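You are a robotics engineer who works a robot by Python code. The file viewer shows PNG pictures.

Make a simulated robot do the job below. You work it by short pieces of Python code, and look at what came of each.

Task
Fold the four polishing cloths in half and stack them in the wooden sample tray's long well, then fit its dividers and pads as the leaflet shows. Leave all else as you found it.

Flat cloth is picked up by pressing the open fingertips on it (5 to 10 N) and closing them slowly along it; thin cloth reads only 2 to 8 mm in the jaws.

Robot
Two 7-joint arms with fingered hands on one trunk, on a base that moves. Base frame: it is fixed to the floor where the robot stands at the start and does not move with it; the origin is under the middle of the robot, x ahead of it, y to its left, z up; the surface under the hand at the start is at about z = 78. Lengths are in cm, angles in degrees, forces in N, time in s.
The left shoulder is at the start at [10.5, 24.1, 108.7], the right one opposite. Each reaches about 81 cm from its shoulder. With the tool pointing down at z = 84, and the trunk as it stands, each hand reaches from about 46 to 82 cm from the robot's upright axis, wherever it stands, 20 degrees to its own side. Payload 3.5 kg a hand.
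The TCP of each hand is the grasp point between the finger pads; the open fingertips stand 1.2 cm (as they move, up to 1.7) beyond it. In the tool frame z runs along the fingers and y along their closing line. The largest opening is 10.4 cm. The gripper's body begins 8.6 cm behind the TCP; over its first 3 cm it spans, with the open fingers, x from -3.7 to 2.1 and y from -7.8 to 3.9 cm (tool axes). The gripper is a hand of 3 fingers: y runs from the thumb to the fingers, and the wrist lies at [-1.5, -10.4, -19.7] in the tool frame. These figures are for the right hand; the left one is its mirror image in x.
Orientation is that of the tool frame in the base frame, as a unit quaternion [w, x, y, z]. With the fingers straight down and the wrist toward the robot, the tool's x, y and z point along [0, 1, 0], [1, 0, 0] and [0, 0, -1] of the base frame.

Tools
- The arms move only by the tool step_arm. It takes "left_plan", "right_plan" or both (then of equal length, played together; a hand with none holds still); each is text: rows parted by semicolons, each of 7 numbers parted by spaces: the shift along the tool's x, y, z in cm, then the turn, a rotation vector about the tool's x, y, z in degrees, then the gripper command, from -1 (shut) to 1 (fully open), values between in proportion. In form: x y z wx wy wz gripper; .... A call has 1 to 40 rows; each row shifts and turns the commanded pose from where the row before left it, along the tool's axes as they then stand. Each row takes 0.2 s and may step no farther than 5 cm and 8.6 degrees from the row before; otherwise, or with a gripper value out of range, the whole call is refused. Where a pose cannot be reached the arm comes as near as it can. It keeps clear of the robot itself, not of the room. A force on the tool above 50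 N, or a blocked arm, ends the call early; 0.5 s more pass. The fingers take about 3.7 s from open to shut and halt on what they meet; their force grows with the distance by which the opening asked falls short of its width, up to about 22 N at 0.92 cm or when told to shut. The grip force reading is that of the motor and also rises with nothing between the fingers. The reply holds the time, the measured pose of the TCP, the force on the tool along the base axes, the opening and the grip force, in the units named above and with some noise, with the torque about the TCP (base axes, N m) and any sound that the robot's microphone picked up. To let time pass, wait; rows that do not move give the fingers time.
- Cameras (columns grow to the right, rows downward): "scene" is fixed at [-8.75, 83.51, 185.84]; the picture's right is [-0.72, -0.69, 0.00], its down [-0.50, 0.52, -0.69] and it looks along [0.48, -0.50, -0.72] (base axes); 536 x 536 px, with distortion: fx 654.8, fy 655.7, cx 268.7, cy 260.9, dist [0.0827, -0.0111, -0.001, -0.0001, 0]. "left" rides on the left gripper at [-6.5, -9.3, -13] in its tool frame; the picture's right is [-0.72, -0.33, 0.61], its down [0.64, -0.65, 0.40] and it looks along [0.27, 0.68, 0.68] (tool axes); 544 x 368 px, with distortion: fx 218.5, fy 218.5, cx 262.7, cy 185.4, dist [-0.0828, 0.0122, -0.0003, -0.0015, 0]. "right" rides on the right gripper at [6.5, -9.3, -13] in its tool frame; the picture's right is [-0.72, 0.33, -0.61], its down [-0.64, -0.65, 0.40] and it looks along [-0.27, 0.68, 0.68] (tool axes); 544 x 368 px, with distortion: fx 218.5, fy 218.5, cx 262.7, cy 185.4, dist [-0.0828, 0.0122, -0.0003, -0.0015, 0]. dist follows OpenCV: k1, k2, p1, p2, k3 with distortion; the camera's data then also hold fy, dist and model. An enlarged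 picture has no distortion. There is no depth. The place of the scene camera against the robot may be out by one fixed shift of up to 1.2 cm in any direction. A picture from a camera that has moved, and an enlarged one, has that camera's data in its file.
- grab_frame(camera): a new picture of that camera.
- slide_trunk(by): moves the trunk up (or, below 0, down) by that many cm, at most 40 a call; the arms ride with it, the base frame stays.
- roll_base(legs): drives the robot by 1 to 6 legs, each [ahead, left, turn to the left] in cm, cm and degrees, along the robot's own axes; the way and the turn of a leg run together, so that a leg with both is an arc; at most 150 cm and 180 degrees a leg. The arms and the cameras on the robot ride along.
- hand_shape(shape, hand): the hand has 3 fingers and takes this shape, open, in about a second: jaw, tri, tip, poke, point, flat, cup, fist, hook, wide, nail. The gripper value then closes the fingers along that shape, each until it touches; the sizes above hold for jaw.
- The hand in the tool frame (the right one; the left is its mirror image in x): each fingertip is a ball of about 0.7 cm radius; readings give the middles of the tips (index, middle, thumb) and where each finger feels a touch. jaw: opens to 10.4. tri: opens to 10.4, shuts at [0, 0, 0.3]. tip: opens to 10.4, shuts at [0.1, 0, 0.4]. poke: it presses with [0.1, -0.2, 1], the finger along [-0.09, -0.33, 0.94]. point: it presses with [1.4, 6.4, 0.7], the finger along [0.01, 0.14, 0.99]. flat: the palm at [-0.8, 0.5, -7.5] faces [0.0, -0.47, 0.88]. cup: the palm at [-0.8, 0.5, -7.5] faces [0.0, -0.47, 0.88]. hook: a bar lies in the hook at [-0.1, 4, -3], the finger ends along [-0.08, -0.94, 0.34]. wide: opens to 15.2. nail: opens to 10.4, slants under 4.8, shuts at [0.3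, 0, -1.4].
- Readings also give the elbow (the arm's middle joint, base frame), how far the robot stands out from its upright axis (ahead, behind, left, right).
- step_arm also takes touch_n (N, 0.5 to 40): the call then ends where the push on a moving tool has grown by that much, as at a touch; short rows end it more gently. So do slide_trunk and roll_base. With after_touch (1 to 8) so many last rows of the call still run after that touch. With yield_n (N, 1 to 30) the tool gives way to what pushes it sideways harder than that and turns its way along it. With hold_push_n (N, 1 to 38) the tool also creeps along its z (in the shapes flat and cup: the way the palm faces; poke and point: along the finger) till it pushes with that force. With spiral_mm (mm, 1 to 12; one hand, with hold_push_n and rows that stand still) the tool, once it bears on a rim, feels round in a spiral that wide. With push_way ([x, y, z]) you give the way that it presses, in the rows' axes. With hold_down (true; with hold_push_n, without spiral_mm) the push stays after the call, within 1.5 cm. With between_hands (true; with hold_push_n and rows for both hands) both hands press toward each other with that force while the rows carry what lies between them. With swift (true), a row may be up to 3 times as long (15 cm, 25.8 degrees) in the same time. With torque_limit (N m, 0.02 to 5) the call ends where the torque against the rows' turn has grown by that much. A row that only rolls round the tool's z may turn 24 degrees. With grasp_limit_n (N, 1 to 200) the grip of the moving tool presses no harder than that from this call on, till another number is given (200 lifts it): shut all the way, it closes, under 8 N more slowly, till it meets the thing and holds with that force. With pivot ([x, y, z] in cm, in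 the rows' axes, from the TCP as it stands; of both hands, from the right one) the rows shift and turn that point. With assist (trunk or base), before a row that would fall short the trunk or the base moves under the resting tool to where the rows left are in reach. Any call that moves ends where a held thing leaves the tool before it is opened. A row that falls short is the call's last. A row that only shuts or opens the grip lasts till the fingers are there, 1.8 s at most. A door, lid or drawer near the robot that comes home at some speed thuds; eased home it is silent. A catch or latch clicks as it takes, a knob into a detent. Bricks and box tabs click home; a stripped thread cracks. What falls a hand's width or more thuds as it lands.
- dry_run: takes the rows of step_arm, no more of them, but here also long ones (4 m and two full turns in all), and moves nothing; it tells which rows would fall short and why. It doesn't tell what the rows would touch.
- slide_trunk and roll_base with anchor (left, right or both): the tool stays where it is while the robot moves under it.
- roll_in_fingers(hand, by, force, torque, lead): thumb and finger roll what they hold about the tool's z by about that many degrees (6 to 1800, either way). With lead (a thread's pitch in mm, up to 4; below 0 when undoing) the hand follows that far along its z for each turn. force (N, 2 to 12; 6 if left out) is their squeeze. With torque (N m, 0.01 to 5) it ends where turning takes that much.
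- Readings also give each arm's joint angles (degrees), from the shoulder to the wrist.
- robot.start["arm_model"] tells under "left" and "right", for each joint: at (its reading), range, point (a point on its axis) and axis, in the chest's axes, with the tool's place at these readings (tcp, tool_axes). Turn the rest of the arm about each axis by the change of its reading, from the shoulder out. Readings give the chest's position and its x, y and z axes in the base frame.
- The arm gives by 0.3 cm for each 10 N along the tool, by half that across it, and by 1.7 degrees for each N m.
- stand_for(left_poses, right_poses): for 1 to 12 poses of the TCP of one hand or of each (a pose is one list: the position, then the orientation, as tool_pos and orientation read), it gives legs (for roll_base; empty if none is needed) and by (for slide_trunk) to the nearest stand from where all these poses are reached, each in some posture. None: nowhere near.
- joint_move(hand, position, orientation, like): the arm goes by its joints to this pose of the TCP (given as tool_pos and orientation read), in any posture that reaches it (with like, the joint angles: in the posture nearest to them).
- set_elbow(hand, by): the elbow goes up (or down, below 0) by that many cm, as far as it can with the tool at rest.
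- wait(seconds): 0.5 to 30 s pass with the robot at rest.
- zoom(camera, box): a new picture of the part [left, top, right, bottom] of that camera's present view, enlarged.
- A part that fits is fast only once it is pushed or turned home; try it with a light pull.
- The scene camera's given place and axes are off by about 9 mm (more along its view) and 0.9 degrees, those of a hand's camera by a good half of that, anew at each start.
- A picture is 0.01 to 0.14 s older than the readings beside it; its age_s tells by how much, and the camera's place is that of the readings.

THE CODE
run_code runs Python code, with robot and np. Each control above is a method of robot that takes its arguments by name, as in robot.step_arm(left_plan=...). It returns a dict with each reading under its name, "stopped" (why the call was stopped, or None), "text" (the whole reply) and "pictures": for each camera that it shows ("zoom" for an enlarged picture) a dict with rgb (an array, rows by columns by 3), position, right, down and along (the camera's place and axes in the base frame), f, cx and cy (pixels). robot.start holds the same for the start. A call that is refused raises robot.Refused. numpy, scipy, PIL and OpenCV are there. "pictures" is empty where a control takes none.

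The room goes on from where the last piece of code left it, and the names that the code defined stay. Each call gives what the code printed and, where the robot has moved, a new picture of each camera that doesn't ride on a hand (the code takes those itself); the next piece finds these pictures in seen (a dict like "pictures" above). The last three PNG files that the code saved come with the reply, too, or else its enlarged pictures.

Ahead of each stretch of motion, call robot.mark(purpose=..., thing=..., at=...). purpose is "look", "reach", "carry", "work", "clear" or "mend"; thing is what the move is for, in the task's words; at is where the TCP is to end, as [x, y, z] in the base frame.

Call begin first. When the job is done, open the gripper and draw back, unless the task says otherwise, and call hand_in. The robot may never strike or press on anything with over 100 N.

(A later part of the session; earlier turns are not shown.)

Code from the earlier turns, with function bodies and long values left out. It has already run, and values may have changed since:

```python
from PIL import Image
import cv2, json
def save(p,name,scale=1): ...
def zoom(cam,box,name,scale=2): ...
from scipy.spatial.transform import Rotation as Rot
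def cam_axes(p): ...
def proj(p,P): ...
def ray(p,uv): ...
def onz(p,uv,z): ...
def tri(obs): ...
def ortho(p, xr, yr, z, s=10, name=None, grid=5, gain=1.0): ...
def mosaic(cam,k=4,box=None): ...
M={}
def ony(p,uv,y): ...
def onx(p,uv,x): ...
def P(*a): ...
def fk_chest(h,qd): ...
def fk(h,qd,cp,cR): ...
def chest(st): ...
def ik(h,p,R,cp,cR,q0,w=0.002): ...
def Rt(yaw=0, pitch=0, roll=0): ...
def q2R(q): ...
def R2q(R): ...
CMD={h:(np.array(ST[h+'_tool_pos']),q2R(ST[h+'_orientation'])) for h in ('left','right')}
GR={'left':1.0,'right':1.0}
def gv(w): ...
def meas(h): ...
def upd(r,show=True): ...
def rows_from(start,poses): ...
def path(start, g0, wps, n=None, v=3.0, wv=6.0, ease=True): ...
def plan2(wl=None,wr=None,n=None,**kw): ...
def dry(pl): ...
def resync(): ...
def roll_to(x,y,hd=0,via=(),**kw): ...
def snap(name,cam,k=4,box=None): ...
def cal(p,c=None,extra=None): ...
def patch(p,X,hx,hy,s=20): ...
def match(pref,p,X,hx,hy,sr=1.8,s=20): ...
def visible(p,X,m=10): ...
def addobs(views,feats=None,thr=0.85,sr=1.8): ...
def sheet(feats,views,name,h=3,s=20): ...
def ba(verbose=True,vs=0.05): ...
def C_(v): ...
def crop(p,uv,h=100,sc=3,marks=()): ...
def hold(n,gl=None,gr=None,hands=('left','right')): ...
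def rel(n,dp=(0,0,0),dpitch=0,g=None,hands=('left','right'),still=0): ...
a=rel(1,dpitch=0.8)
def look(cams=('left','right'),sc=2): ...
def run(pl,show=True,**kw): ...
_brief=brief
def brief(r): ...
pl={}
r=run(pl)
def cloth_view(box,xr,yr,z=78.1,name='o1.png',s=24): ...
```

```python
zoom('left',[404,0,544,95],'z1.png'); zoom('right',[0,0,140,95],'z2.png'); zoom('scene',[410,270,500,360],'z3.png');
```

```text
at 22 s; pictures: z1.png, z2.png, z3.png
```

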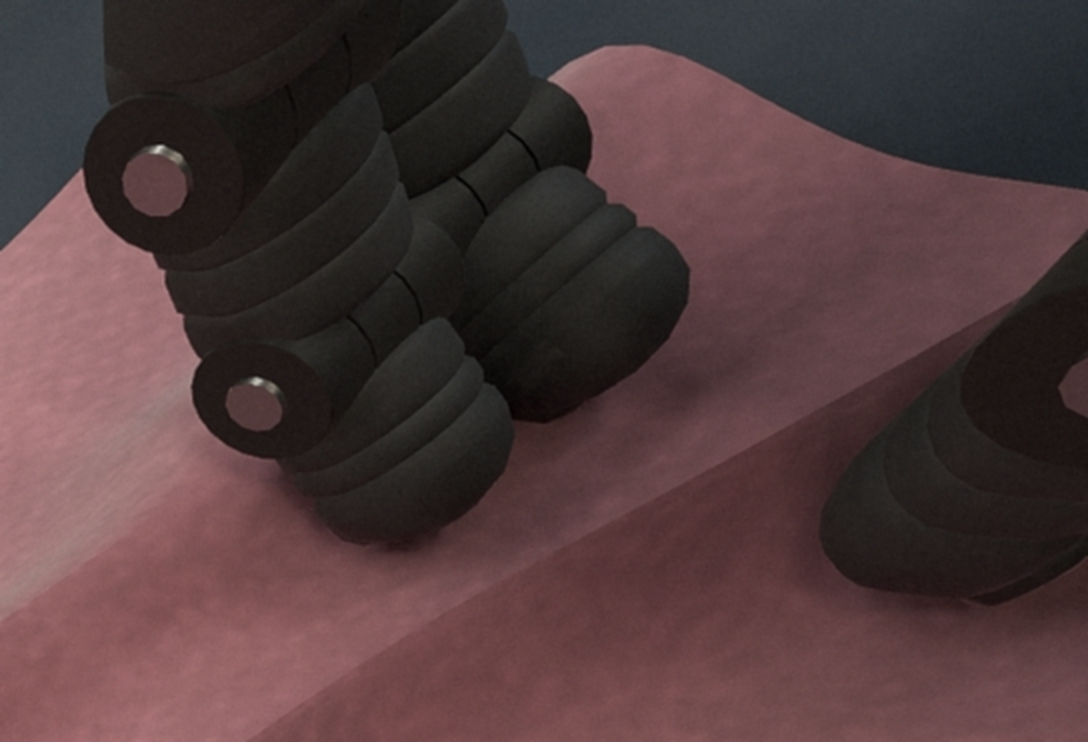

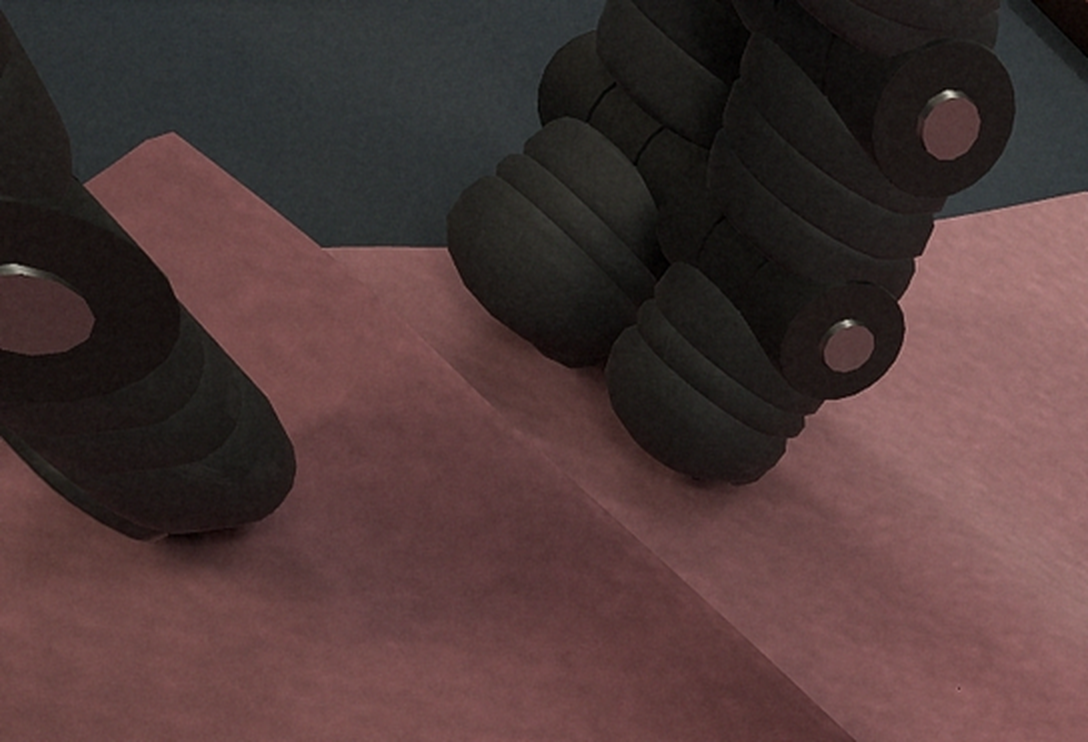

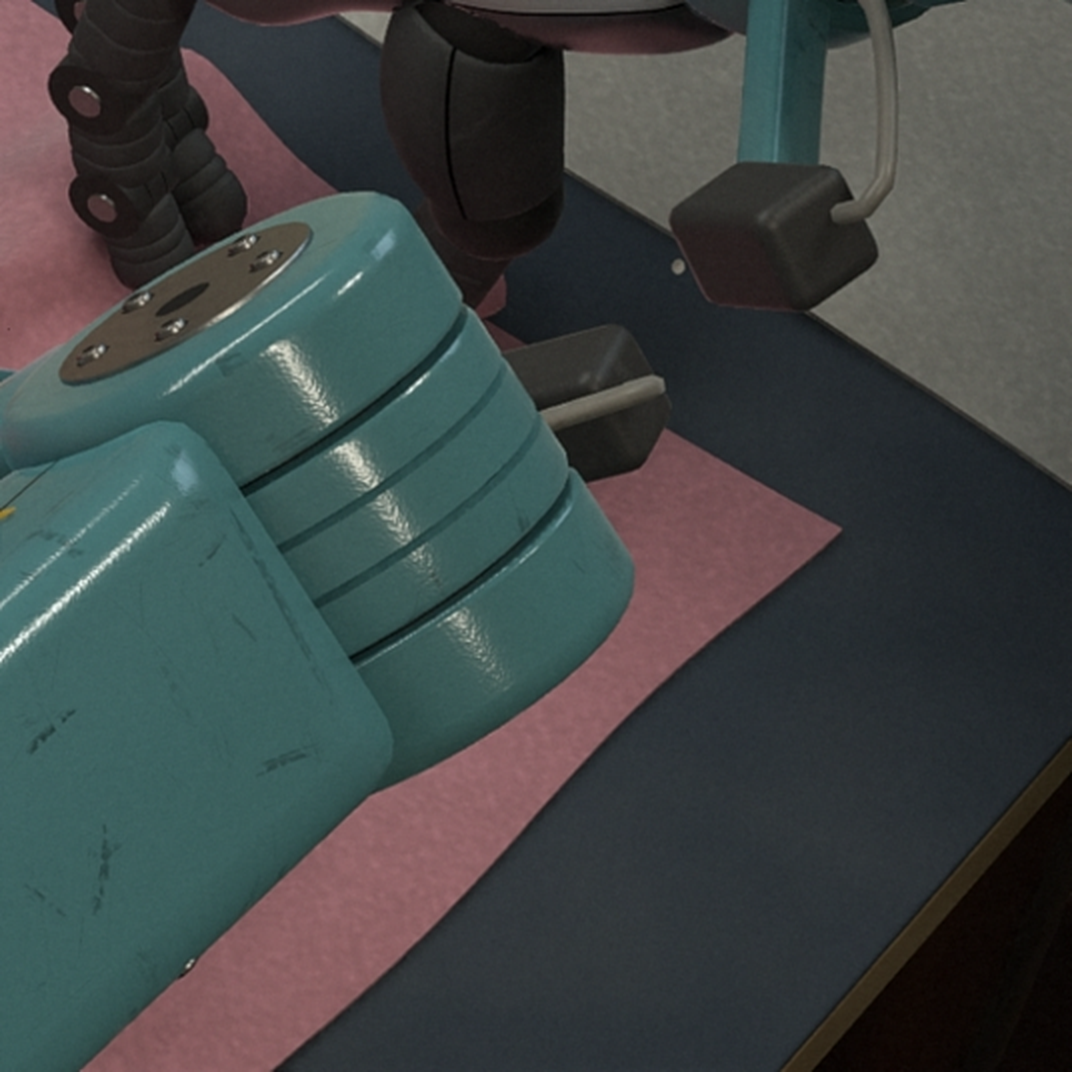

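```python
robot.mark(purpose='work',thing='pink polishing cloth',at=[31.2,10.2,79.2])
pl={}
for h,x,y in(('left',30.25,10.2),('right',29.75,-8.5)):
    p,R=CMD[h]; T=np.array([x,y,79.25]); R2=Rt(0,0.2)
    pl[h]=[(p+(T-p)*u,R2,GR[h]) for u in (0.6,1,1,1,1)]
r=run(pl,hold_push_n=7)
for h in('left','right'): print(r[h+'_ft_torque'],r[h+'_fingertips'])
pl={}
for h in('left','right'):
    p,R=CMD[h]; ft=np.array(r[h+'_fingertips']); dx=ft[:2,1].mean()-0.85
    pl[h]=[(p+[dx*min(1,u*1.15),0,0],R,GR[h]+(-1-GR[h])*u) for u in [min(1,(i+1)/7) for i in range(9)]]
r=run(pl,hold_push_n=7)
for h in('left','right'): print(r[h+'_ft_torque'],r[h+'_fingertips'])
cloth_view([300,230,520,420],(12,46),(-16,18)); look()
```

```text
t 23.7 stopped: None base [-17.91, 0.31, -0.0]
  left [30.22, 10.18, 79.36] ypr [-0.2  0.2  0. ] F [-2.8, 0.6, 7.3] w 2.48 gf 0.0
  right [29.64, -8.49, 79.25] ypr [-0.1  0.1 -0.2] F [-1.2, -0.1, 6.6] w 2.31 gf 0.1
   left_mean force : [-2.7, 1.38, 9.42]
   right_mean force : [-1.27, -0.52, 8.84]
[-0.03, 0.11, -0.05] [[-0.57, 2.1, 0.36], [1.12, 2.04, 0.51], [0.12, -2.26, 0.47]]
[-0.07, 0.09, -0.02] [[0.56, 1.89, 0.43], [-1.06, 1.95, 0.38], [-0.01, -2.18, 0.29]]
t 26.0 stopped: None base [-17.91, 0.32, -0.0]
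  left [31.38, 10.12, 79.21] ypr [-0.2  0.3 -0.2] F [-3.1, -1.7, 7.7] w 0.92 gf 21.8
  right [30.7, -8.31, 79.1] ypr [0.2 0.3 0.2] F [-3.9, 3.4, 7.7] w 0.59 gf 22.1
   left_mean force : [-4.12, -0.38, 7.78]
   right_mean force : [-4.32, 0.36, 7.75]
[-0.05, 0.02, -0.02] [[-0.6, 0.88, 0.28], [1.05, 0.96, 0.27], [-0.18, -0.52, -0.07]]
[0.04, 0.03, -0.04] [[0.45, 0.7, 0.3], [-1.11, 0.77, 0.18], [-0.02, -0.59, 0.09]]
at 26 s; pictures: scene, o1.png, l.png, r.png
```

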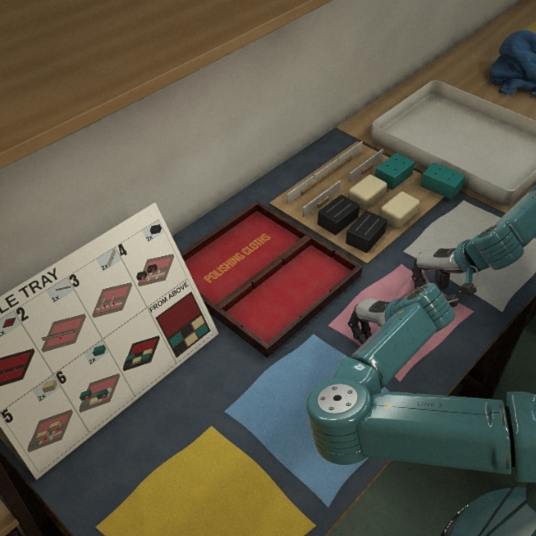

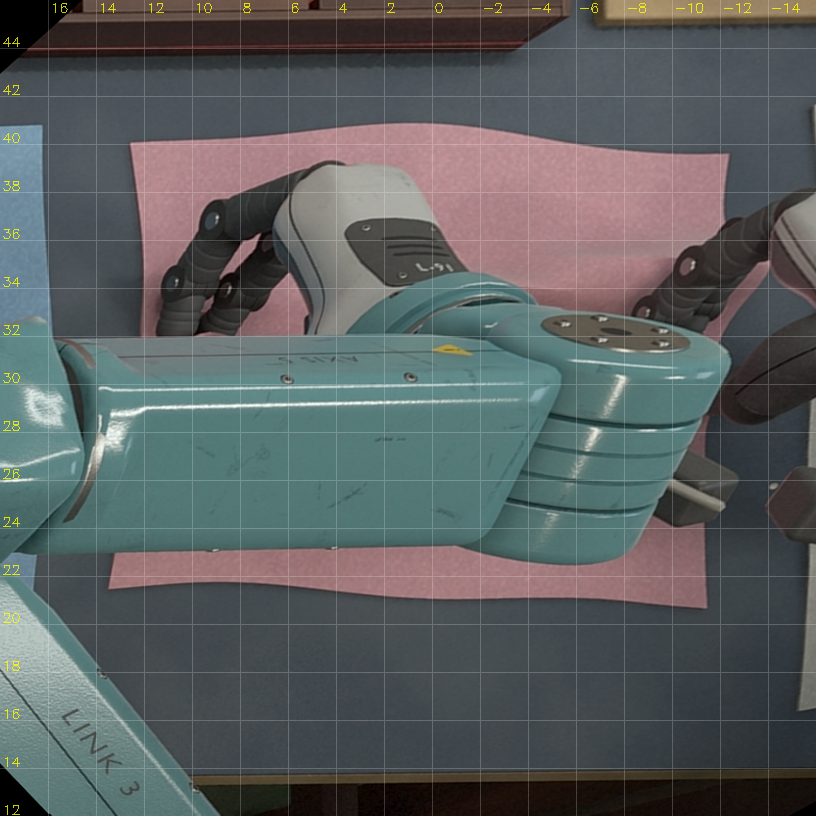

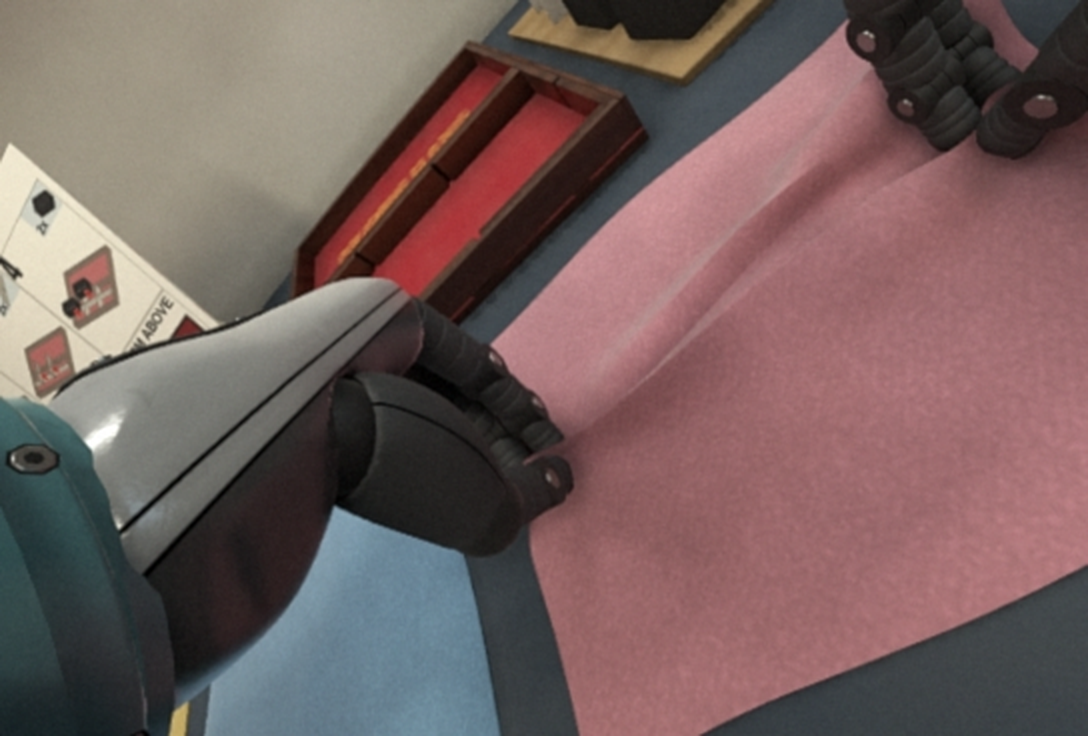

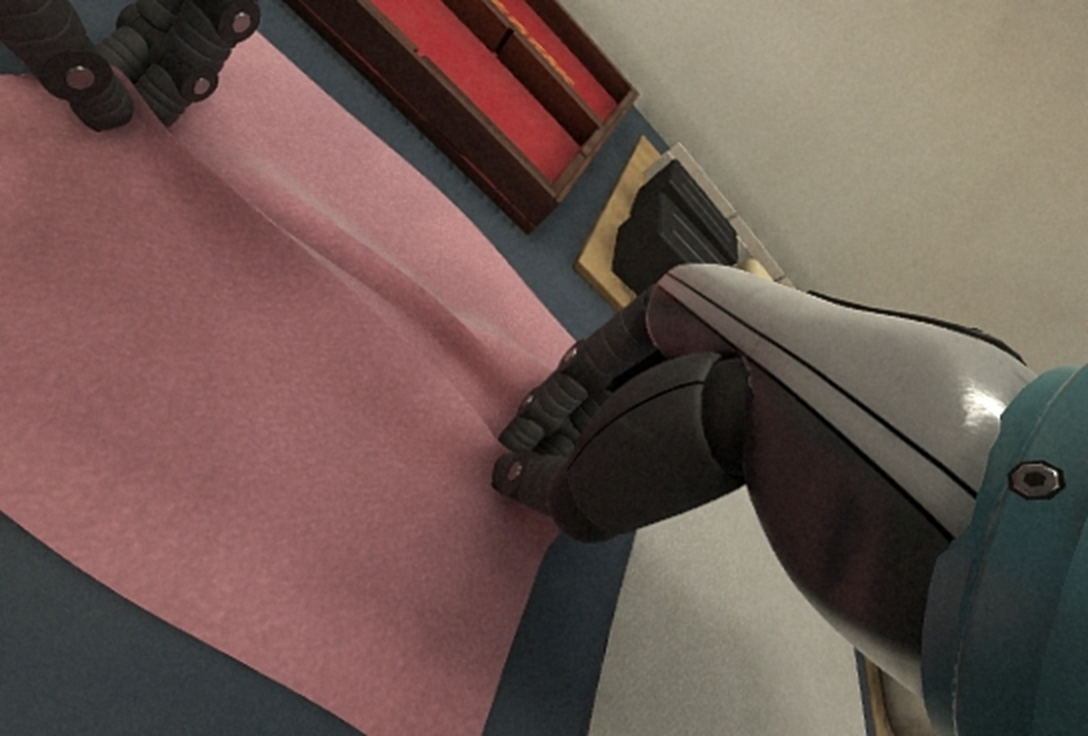

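```python
robot.mark(purpose='work',thing='pink polishing cloth',at=[31.0,10.2,95])
pl=plan2([((31.0,10.3,95),Rt(),-1)],[((31.0,-8.5,95),Rt(),-1)],n=12)
r=run(pl)
look(); zoom('scene',[310,190,510,390],'z1.png');
```

```text
t 29.0 stopped: None base [-18.15, 0.44, 0.1]
  left [31.25, 10.32, 94.64] ypr [ 0.4 -0.1  0.2] F [0.3, -0.2, 0.0] w 0.3 gf 22.4
  right [31.16, -8.65, 94.67] ypr [-0.2  0.1 -0.2] F [0.0, 0.3, -0.5] w 0.49 gf 21.9
at 29 s; pictures: scene, l.png, r.png, z1.png
```

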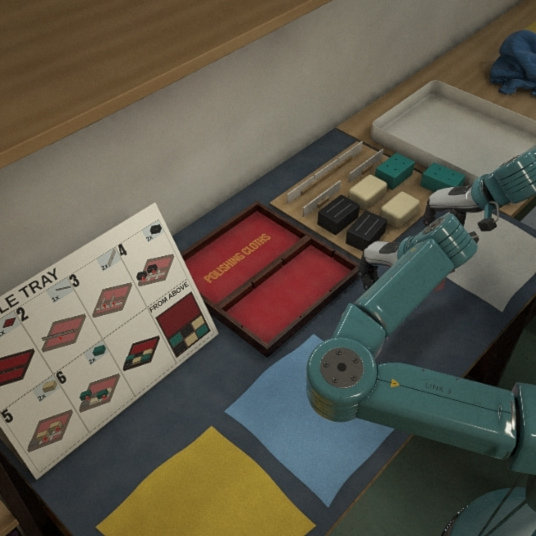

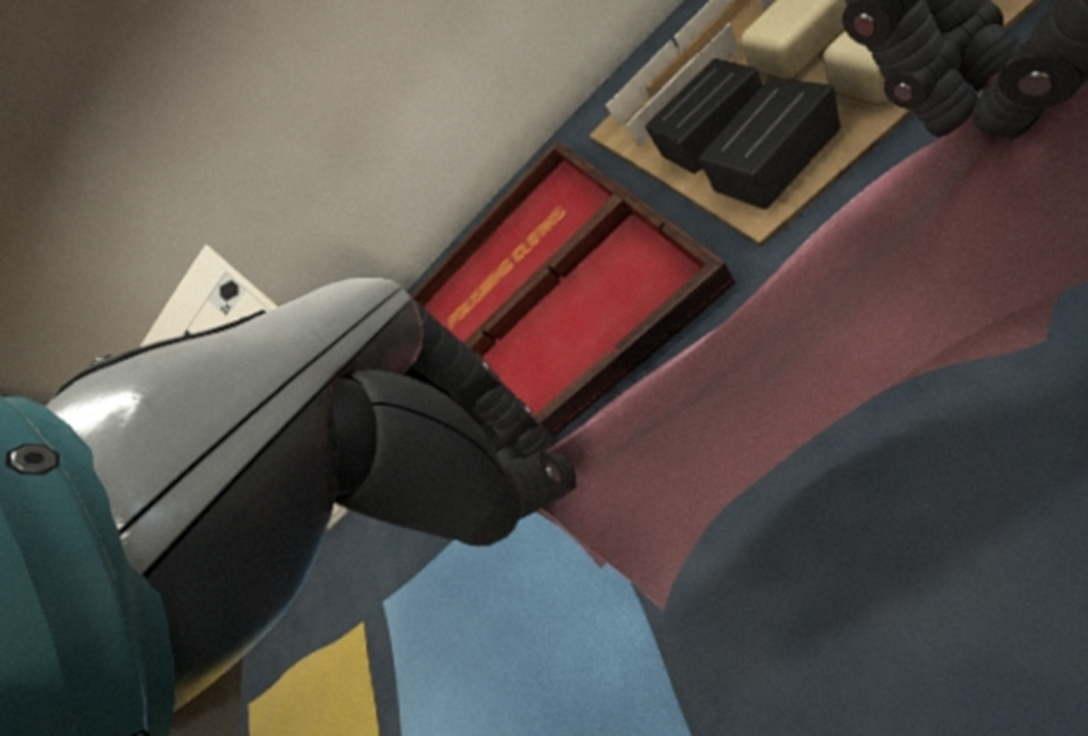

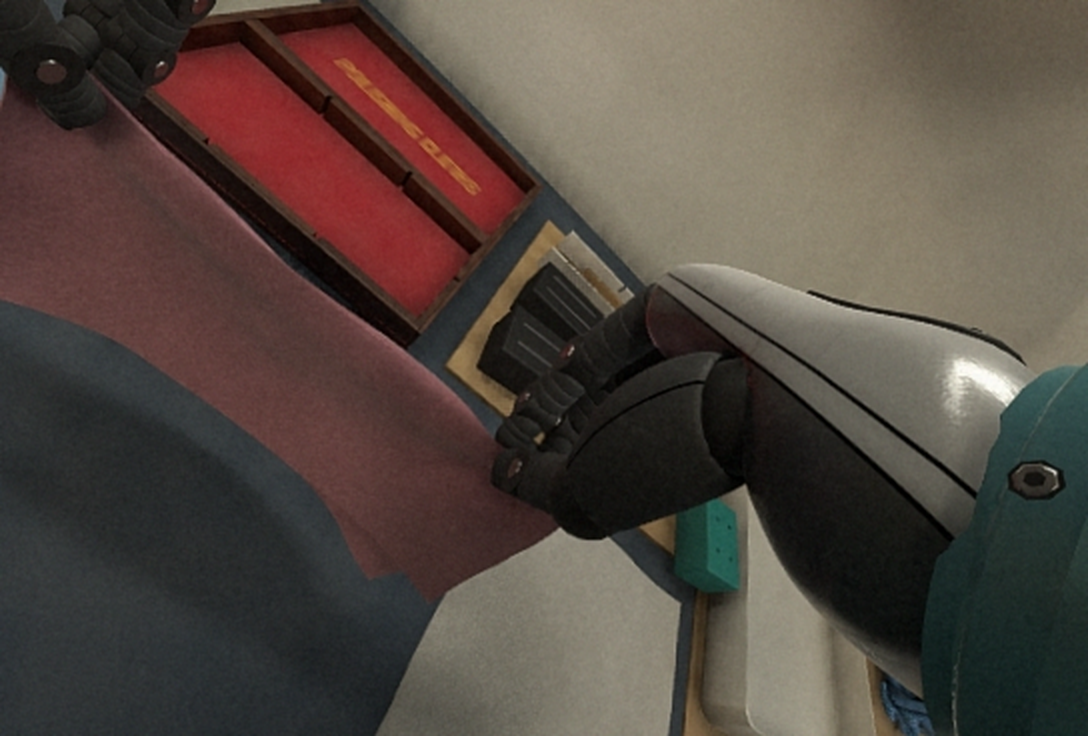

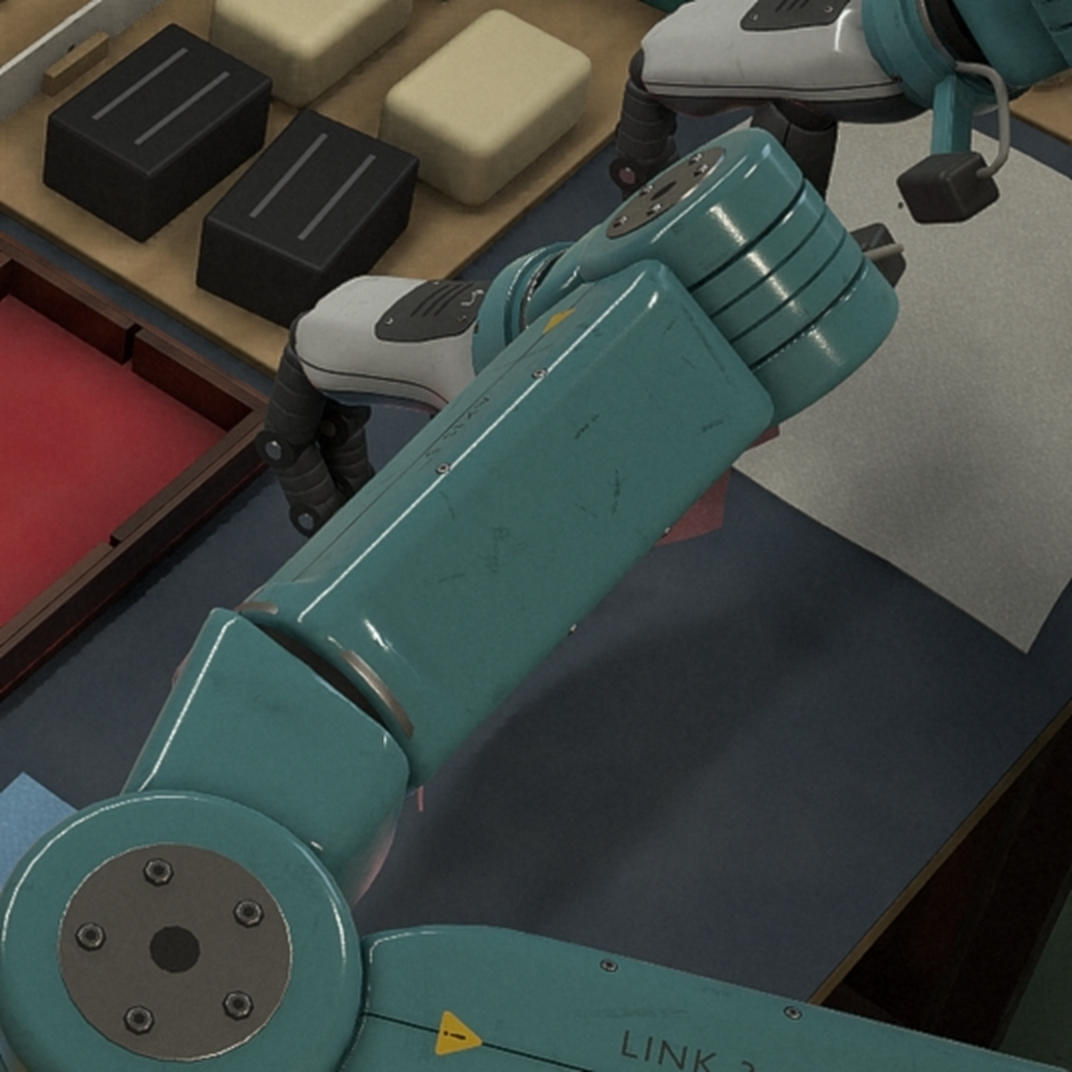

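```python
def gf(c):
    p=robot.grab_frame(camera=c)['pictures'][c]; p['cam']=c; return cal(p)
def zf(c,box):
    p=robot.zoom(camera=c,box=box)['pictures']['zoom']; p['cam']=c; return cal(p)
pL,pR=gf('left'),gf('right'); pZ=zf('scene',[310,190,510,390])
h2=lambda u,v:((u-.5)/2,(v-.5)/2)
print('far right',tri([(pL,h2(1046,341)),(pR,h2(370,579)),(pZ,h2(722,527))]))
print('near right',tri([(pR,h2(431,601)),(pZ,h2(778,433))]))
print('near left',tri([(pL,h2(664,609)),(pZ,h2(422,812))]), onx(pL,h2(664,609),30))
print('far left',[onx(pL,h2(604,567),x) for x in (31,32,33)])
def front(p,x,yr,zr,s=20):
    H=int((zr[1]-zr[0])*s);W=int((yr[1]-yr[0])*s)
    Z,Y=np.meshgrid(zr[1]-(np.arange(H)+.5)/s,yr[1]-(np.arange(W)+.5)/s,indexing='ij')
    uv=proj(p,np.stack([np.full_like(Z,x),Y,Z],-1)).astype(np.float32)
    im=cv2.remap(p['rgb'].astype(np.uint8),uv[...,0],uv[...,1],cv2.INTER_CUBIC); im=np.clip(255*(im/255.)**(1/1.4),0,255).astype(np.uint8)
    for z in np.arange(np.ceil(zr[0]/2)*2,zr[1],2):
        r=int((zr[1]-z)*s); cv2.line(im,(0,r),(W,r),(160,160,160),1); cv2.putText(im,'%g'%z,(2,r-2),0,0.45,(255,255,0),1)
    for y in np.arange(np.ceil(yr[0]/4)*4,yr[1],4):
        c=int((yr[1]-y)*s); cv2.line(im,(c,0),(c,H),(160,160,160),1); cv2.putText(im,'%g'%y,(c+2,12),0,0.45,(255,255,0),1)
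    return im
def hang_view():
    x=(CMD['left'][0][0]+CMD['right'][0][0])/2; y=(CMD['left'][0][1]+CMD['right'][0][1])/2; z=CMD['left'][0][2]
    Image.fromarray(np.vstack([front(gf(c),x,(y-17,y+17),(z-16,z+4),26) for c in('left','right')])).save('o1.png')
hang_view()
```

```text
far right (array([27.46, -9.68, 81.41]), [0.05, 0.03, 0.04])
near right (array([ 27.26, -11.98,  85.16]), [0.03, 0.03])
near left (array([26.52, 12.05, 84.73]), [0.16, 0.16]) [30.   18.59 66.66]
far left [array([31.  , 15.32, 81.88]), array([32.  , 16.66, 78.84]), array([33.  , 18.01, 75.8 ])]
at 29 s; pictures: o1.png
```

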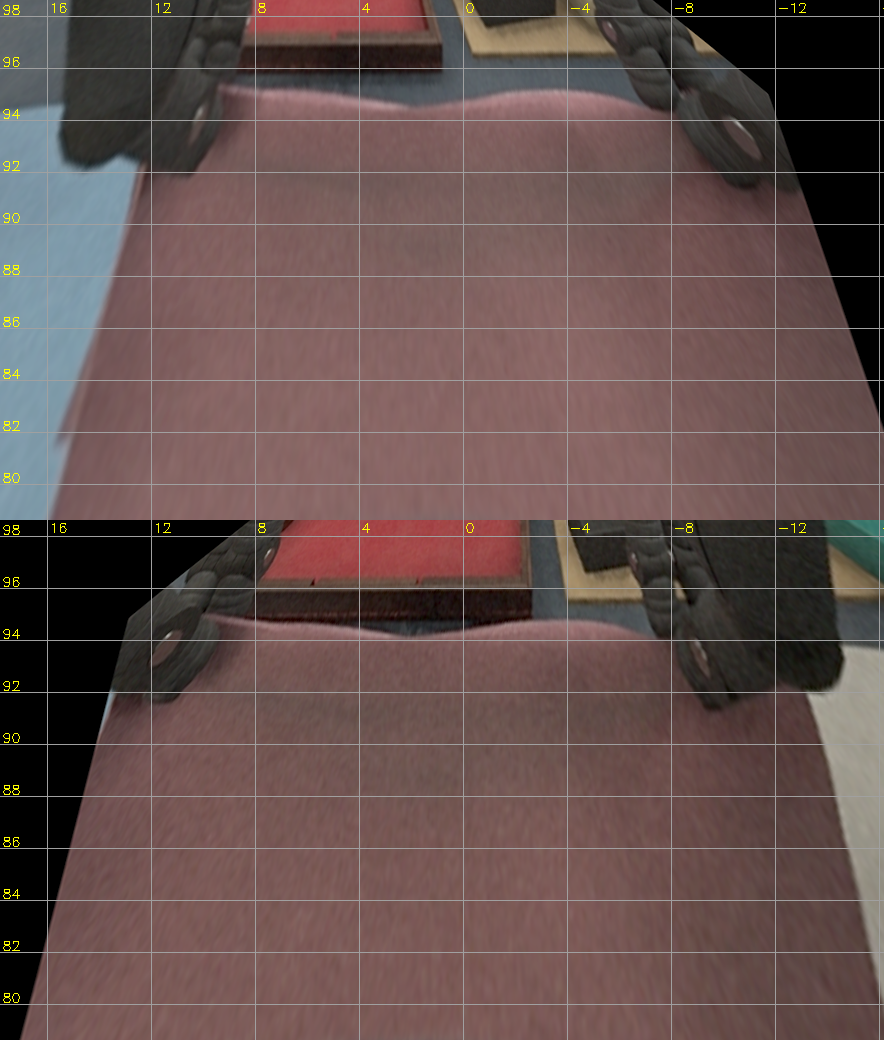

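```python
snap('tL','left',4,[220,0,544,368]);snap('tR','right',4,[0,0,324,368])
save(M['tL'],'l.png',0.6);save(M['tR'],'r.png',0.6)
tL,tR=C_('tL'),C_('tR'); M.pop('tL');M.pop('tR')
pZ=zf('scene',[330,260,480,410]); save(pZ,'z1.png',2)
```

```text
at 29 s; pictures: l.png, r.png, z1.png
```

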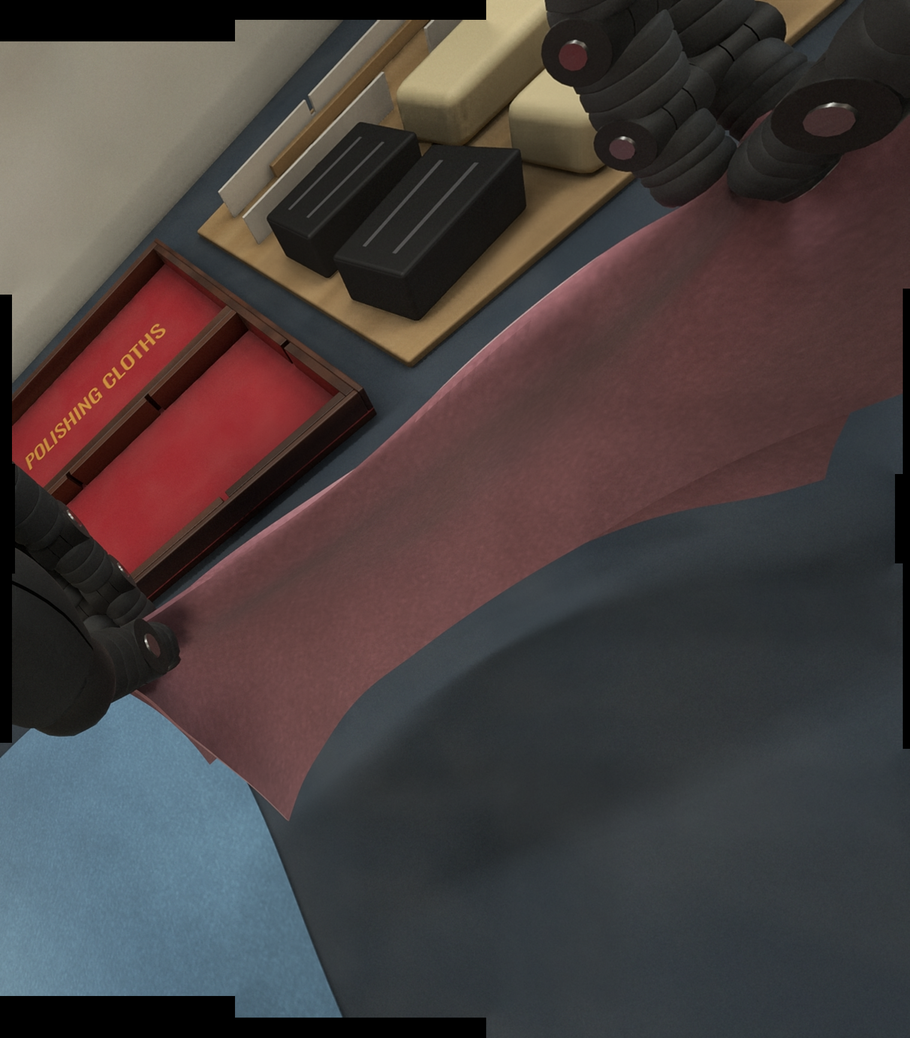

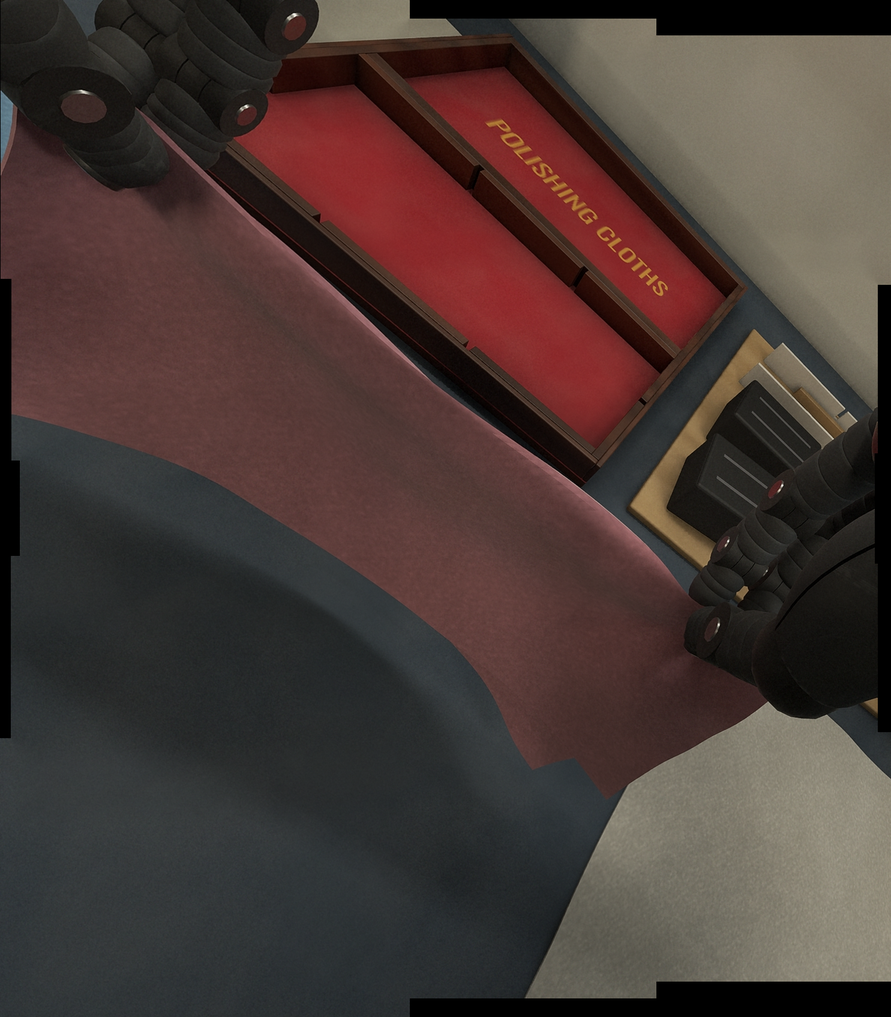

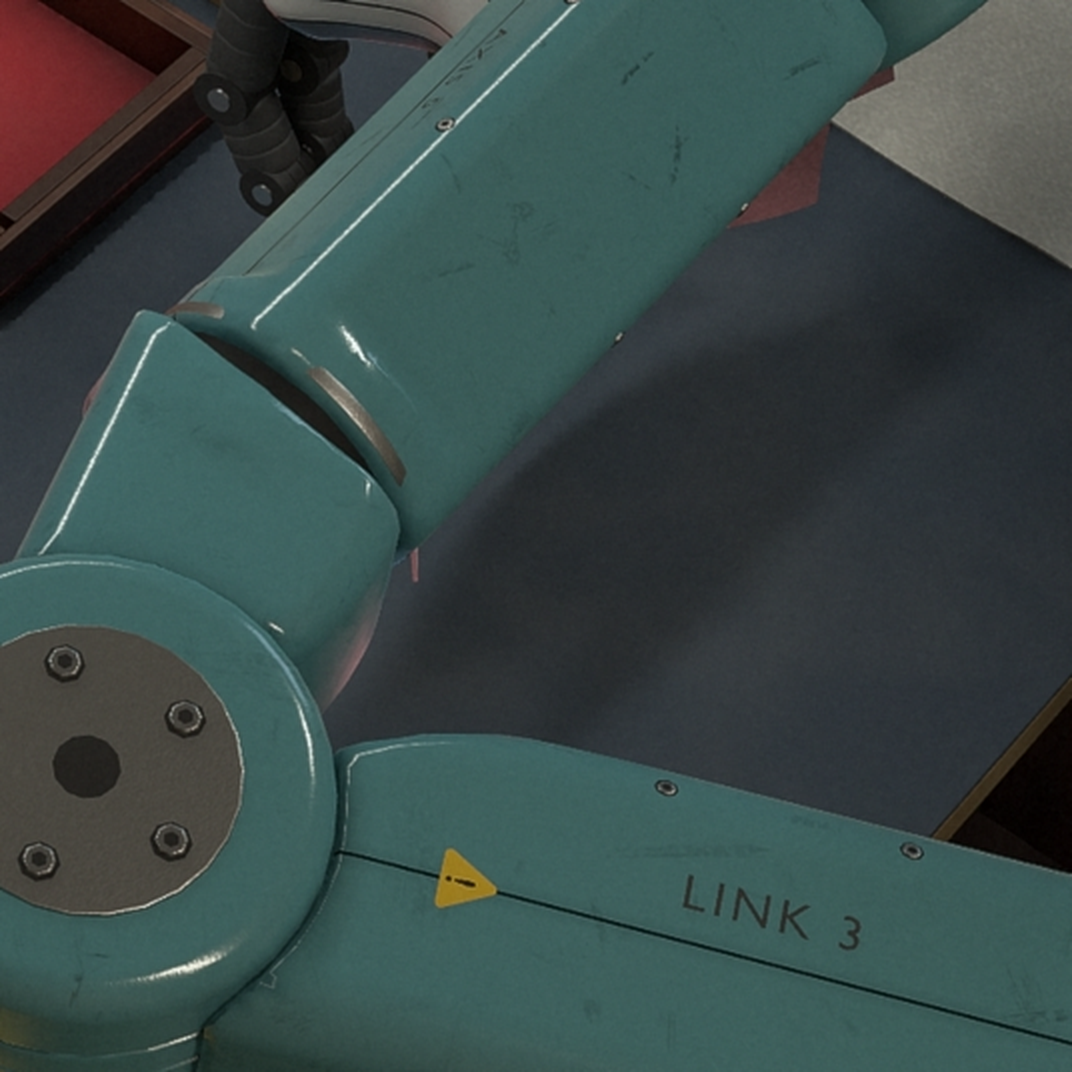

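```python
robot.mark(purpose='carry',thing='pink polishing cloth',at=[73.2,21.2,81])
r=roll_to(-3.5,11.5)
def lay_wps(y,dz=0,xe=73.2):
    return [((52,y,97+dz),Rt(0,3),-1),((57.5,y,94.6+dz),Rt(0,6),-1),((60.5,y,91.6+dz),Rt(0,8),-1),((63.3,y,89.1+dz),Rt(0,10),-1),((67,y,85.8+dz),Rt(0,12),-1),((71,y,82.6+dz),Rt(0,14),-1),((xe,y,81.2+dz*0.5),Rt(0,15),-1)]
pl=plan2(lay_wps(21.3),lay_wps(2.35),v=1.6)
print(len(pl['left'])); dry(pl)
look(); zoom('scene',[200,190,420,410],'z1.png');
```

```text
t 31.2 stopped: None base [-3.5, 11.33, -0.2]
  left [46.17, 20.93, 94.58] ypr [ 0.2 -0.2  0.3] F [0.0, 0.1, -0.1] w 0.26 gf 22.5
  right [45.99, 1.94, 94.65] ypr [-0.4  0.1 -0.2] F [-0.1, 0.1, -0.6] w 0.49 gf 22.0
27
every row is in reach
left fingertips at the last pose, as now bent (base frame): [[74.2, 21.1, 81.1], [73.6, 22.3, 81.1], [72.8, 20.9, 81.0]]
right fingertips at the last pose, as now bent (base frame): [[73.9, 2.9, 81.2], [73.7, 1.2, 81.2], [72.6, 2.4, 81.0]]
at 32 s; pictures: scene, l.png, r.png, z1.png
```

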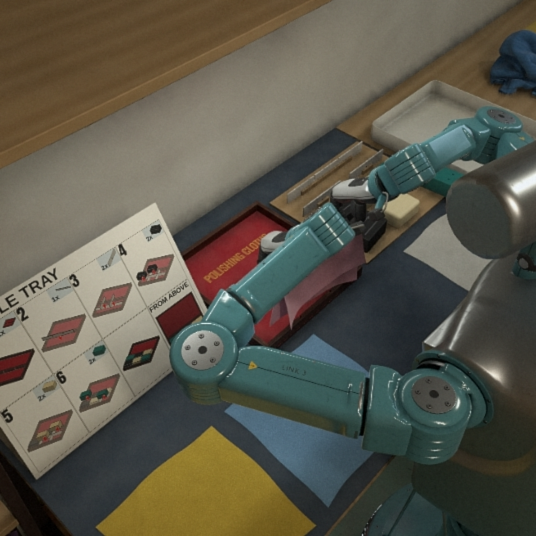

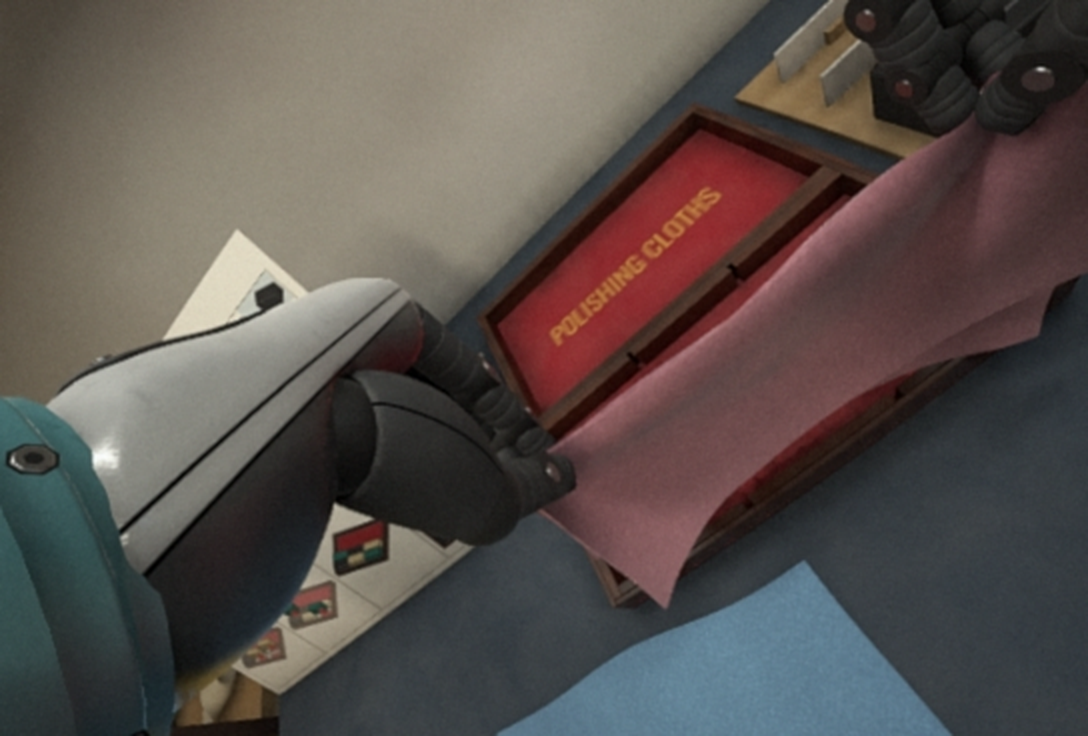

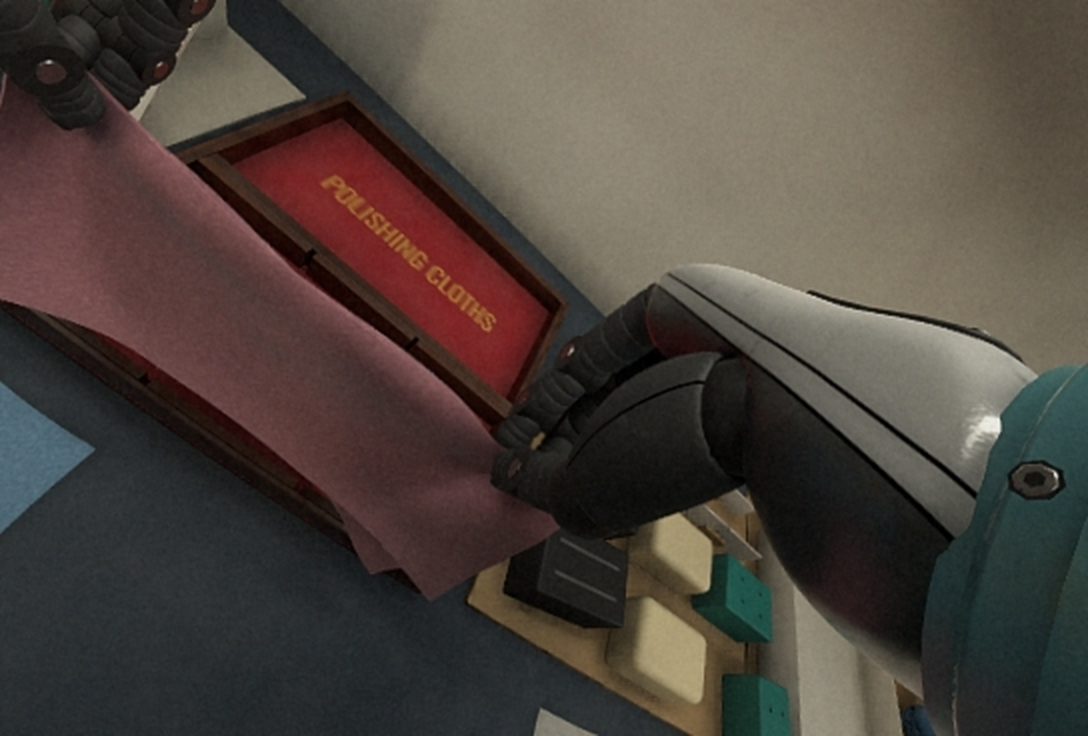

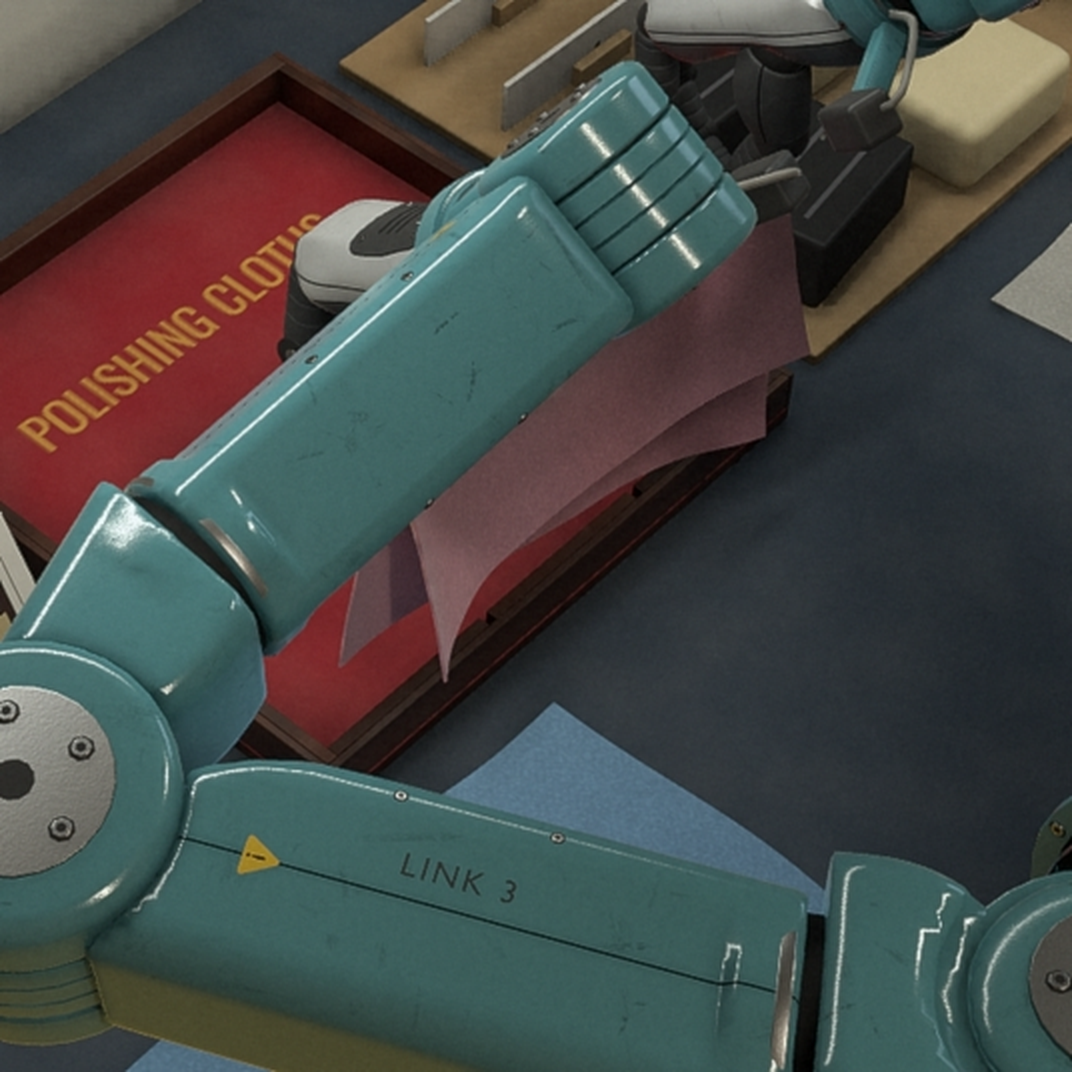

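```python
pL,pR=gf('left'),gf('right'); pZ=zf('scene',[200,190,420,410])
c={}
c['far right']=tri([(pL,h2(1038,336)),(pR,h2(371,574)),(pZ,h2(765,437))])
c['near right']=tri([(pR,h2(430,601)),(pZ,h2(808,354))])
c['near left']=tri([(pL,h2(667,608)),(pZ,h2(445,683))])
c['far left']=tri([(pL,h2(597,559)),(pZ,h2(340,667))])
for k,(X,e) in c.items():
    h='left' if 'left' in k else 'right'; d=X-meas(h)[0]; print(k,X,e,d,np.linalg.norm(d).round(1))
```

```text
far right [42.57  0.78 81.  ] [0.17, 0.14, 0.29] [ -3.42  -1.16 -13.65] 14.1
near right [42.14 -1.47 84.78] [0.03, 0.03] [-3.85 -3.41 -9.87] 11.1
near left [41.51 22.57 84.59] [0.12, 0.12] [-4.66  1.64 -9.99] 11.1
far left [45.3  24.79 84.57] [0.35, 0.35] [ -0.87   3.86 -10.01] 10.8
at 33 s; pictures: 319_zoom.png
```

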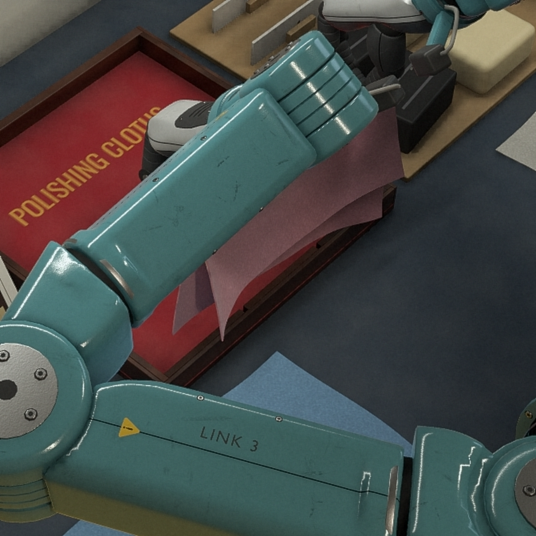

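```python
def lay_wps(y,dz=0,xe=73.0):
    return [((52,y,96+dz),Rt(0,3),-1),((57.5,y,94.0+dz),Rt(0,6),-1),((61,y,90.6+dz),Rt(0,8),-1),((63.8,y,88.1+dz),Rt(0,10),-1),((67.3,y,85.0+dz),Rt(0,12),-1),((71,y,82.2+dz),Rt(0,14),-1),((xe,y,81.0+dz*0.5),Rt(0,15),-1)]
pl=plan2(lay_wps(21.15,xe=72.6),lay_wps(2.15,xe=73.0),v=1.6)
r=run(pl)
look(); zoom('scene',[160,170,360,370],'z1.png');
```

```text
t 38.6 stopped: None base [-3.45, 11.37, -0.2]
  left [72.63, 21.08, 81.06] ypr [ 0.1 14.7  0.1] F [-0.7, -2.0, 0.4] w 0.26 gf 21.9
  right [73.02, 2.17, 80.99] ypr [ 0.1 14.8 -0. ] F [-0.8, 2.0, 0.8] w 0.17 gf 21.9
at 39 s; pictures: scene, l.png, r.png, z1.png
```

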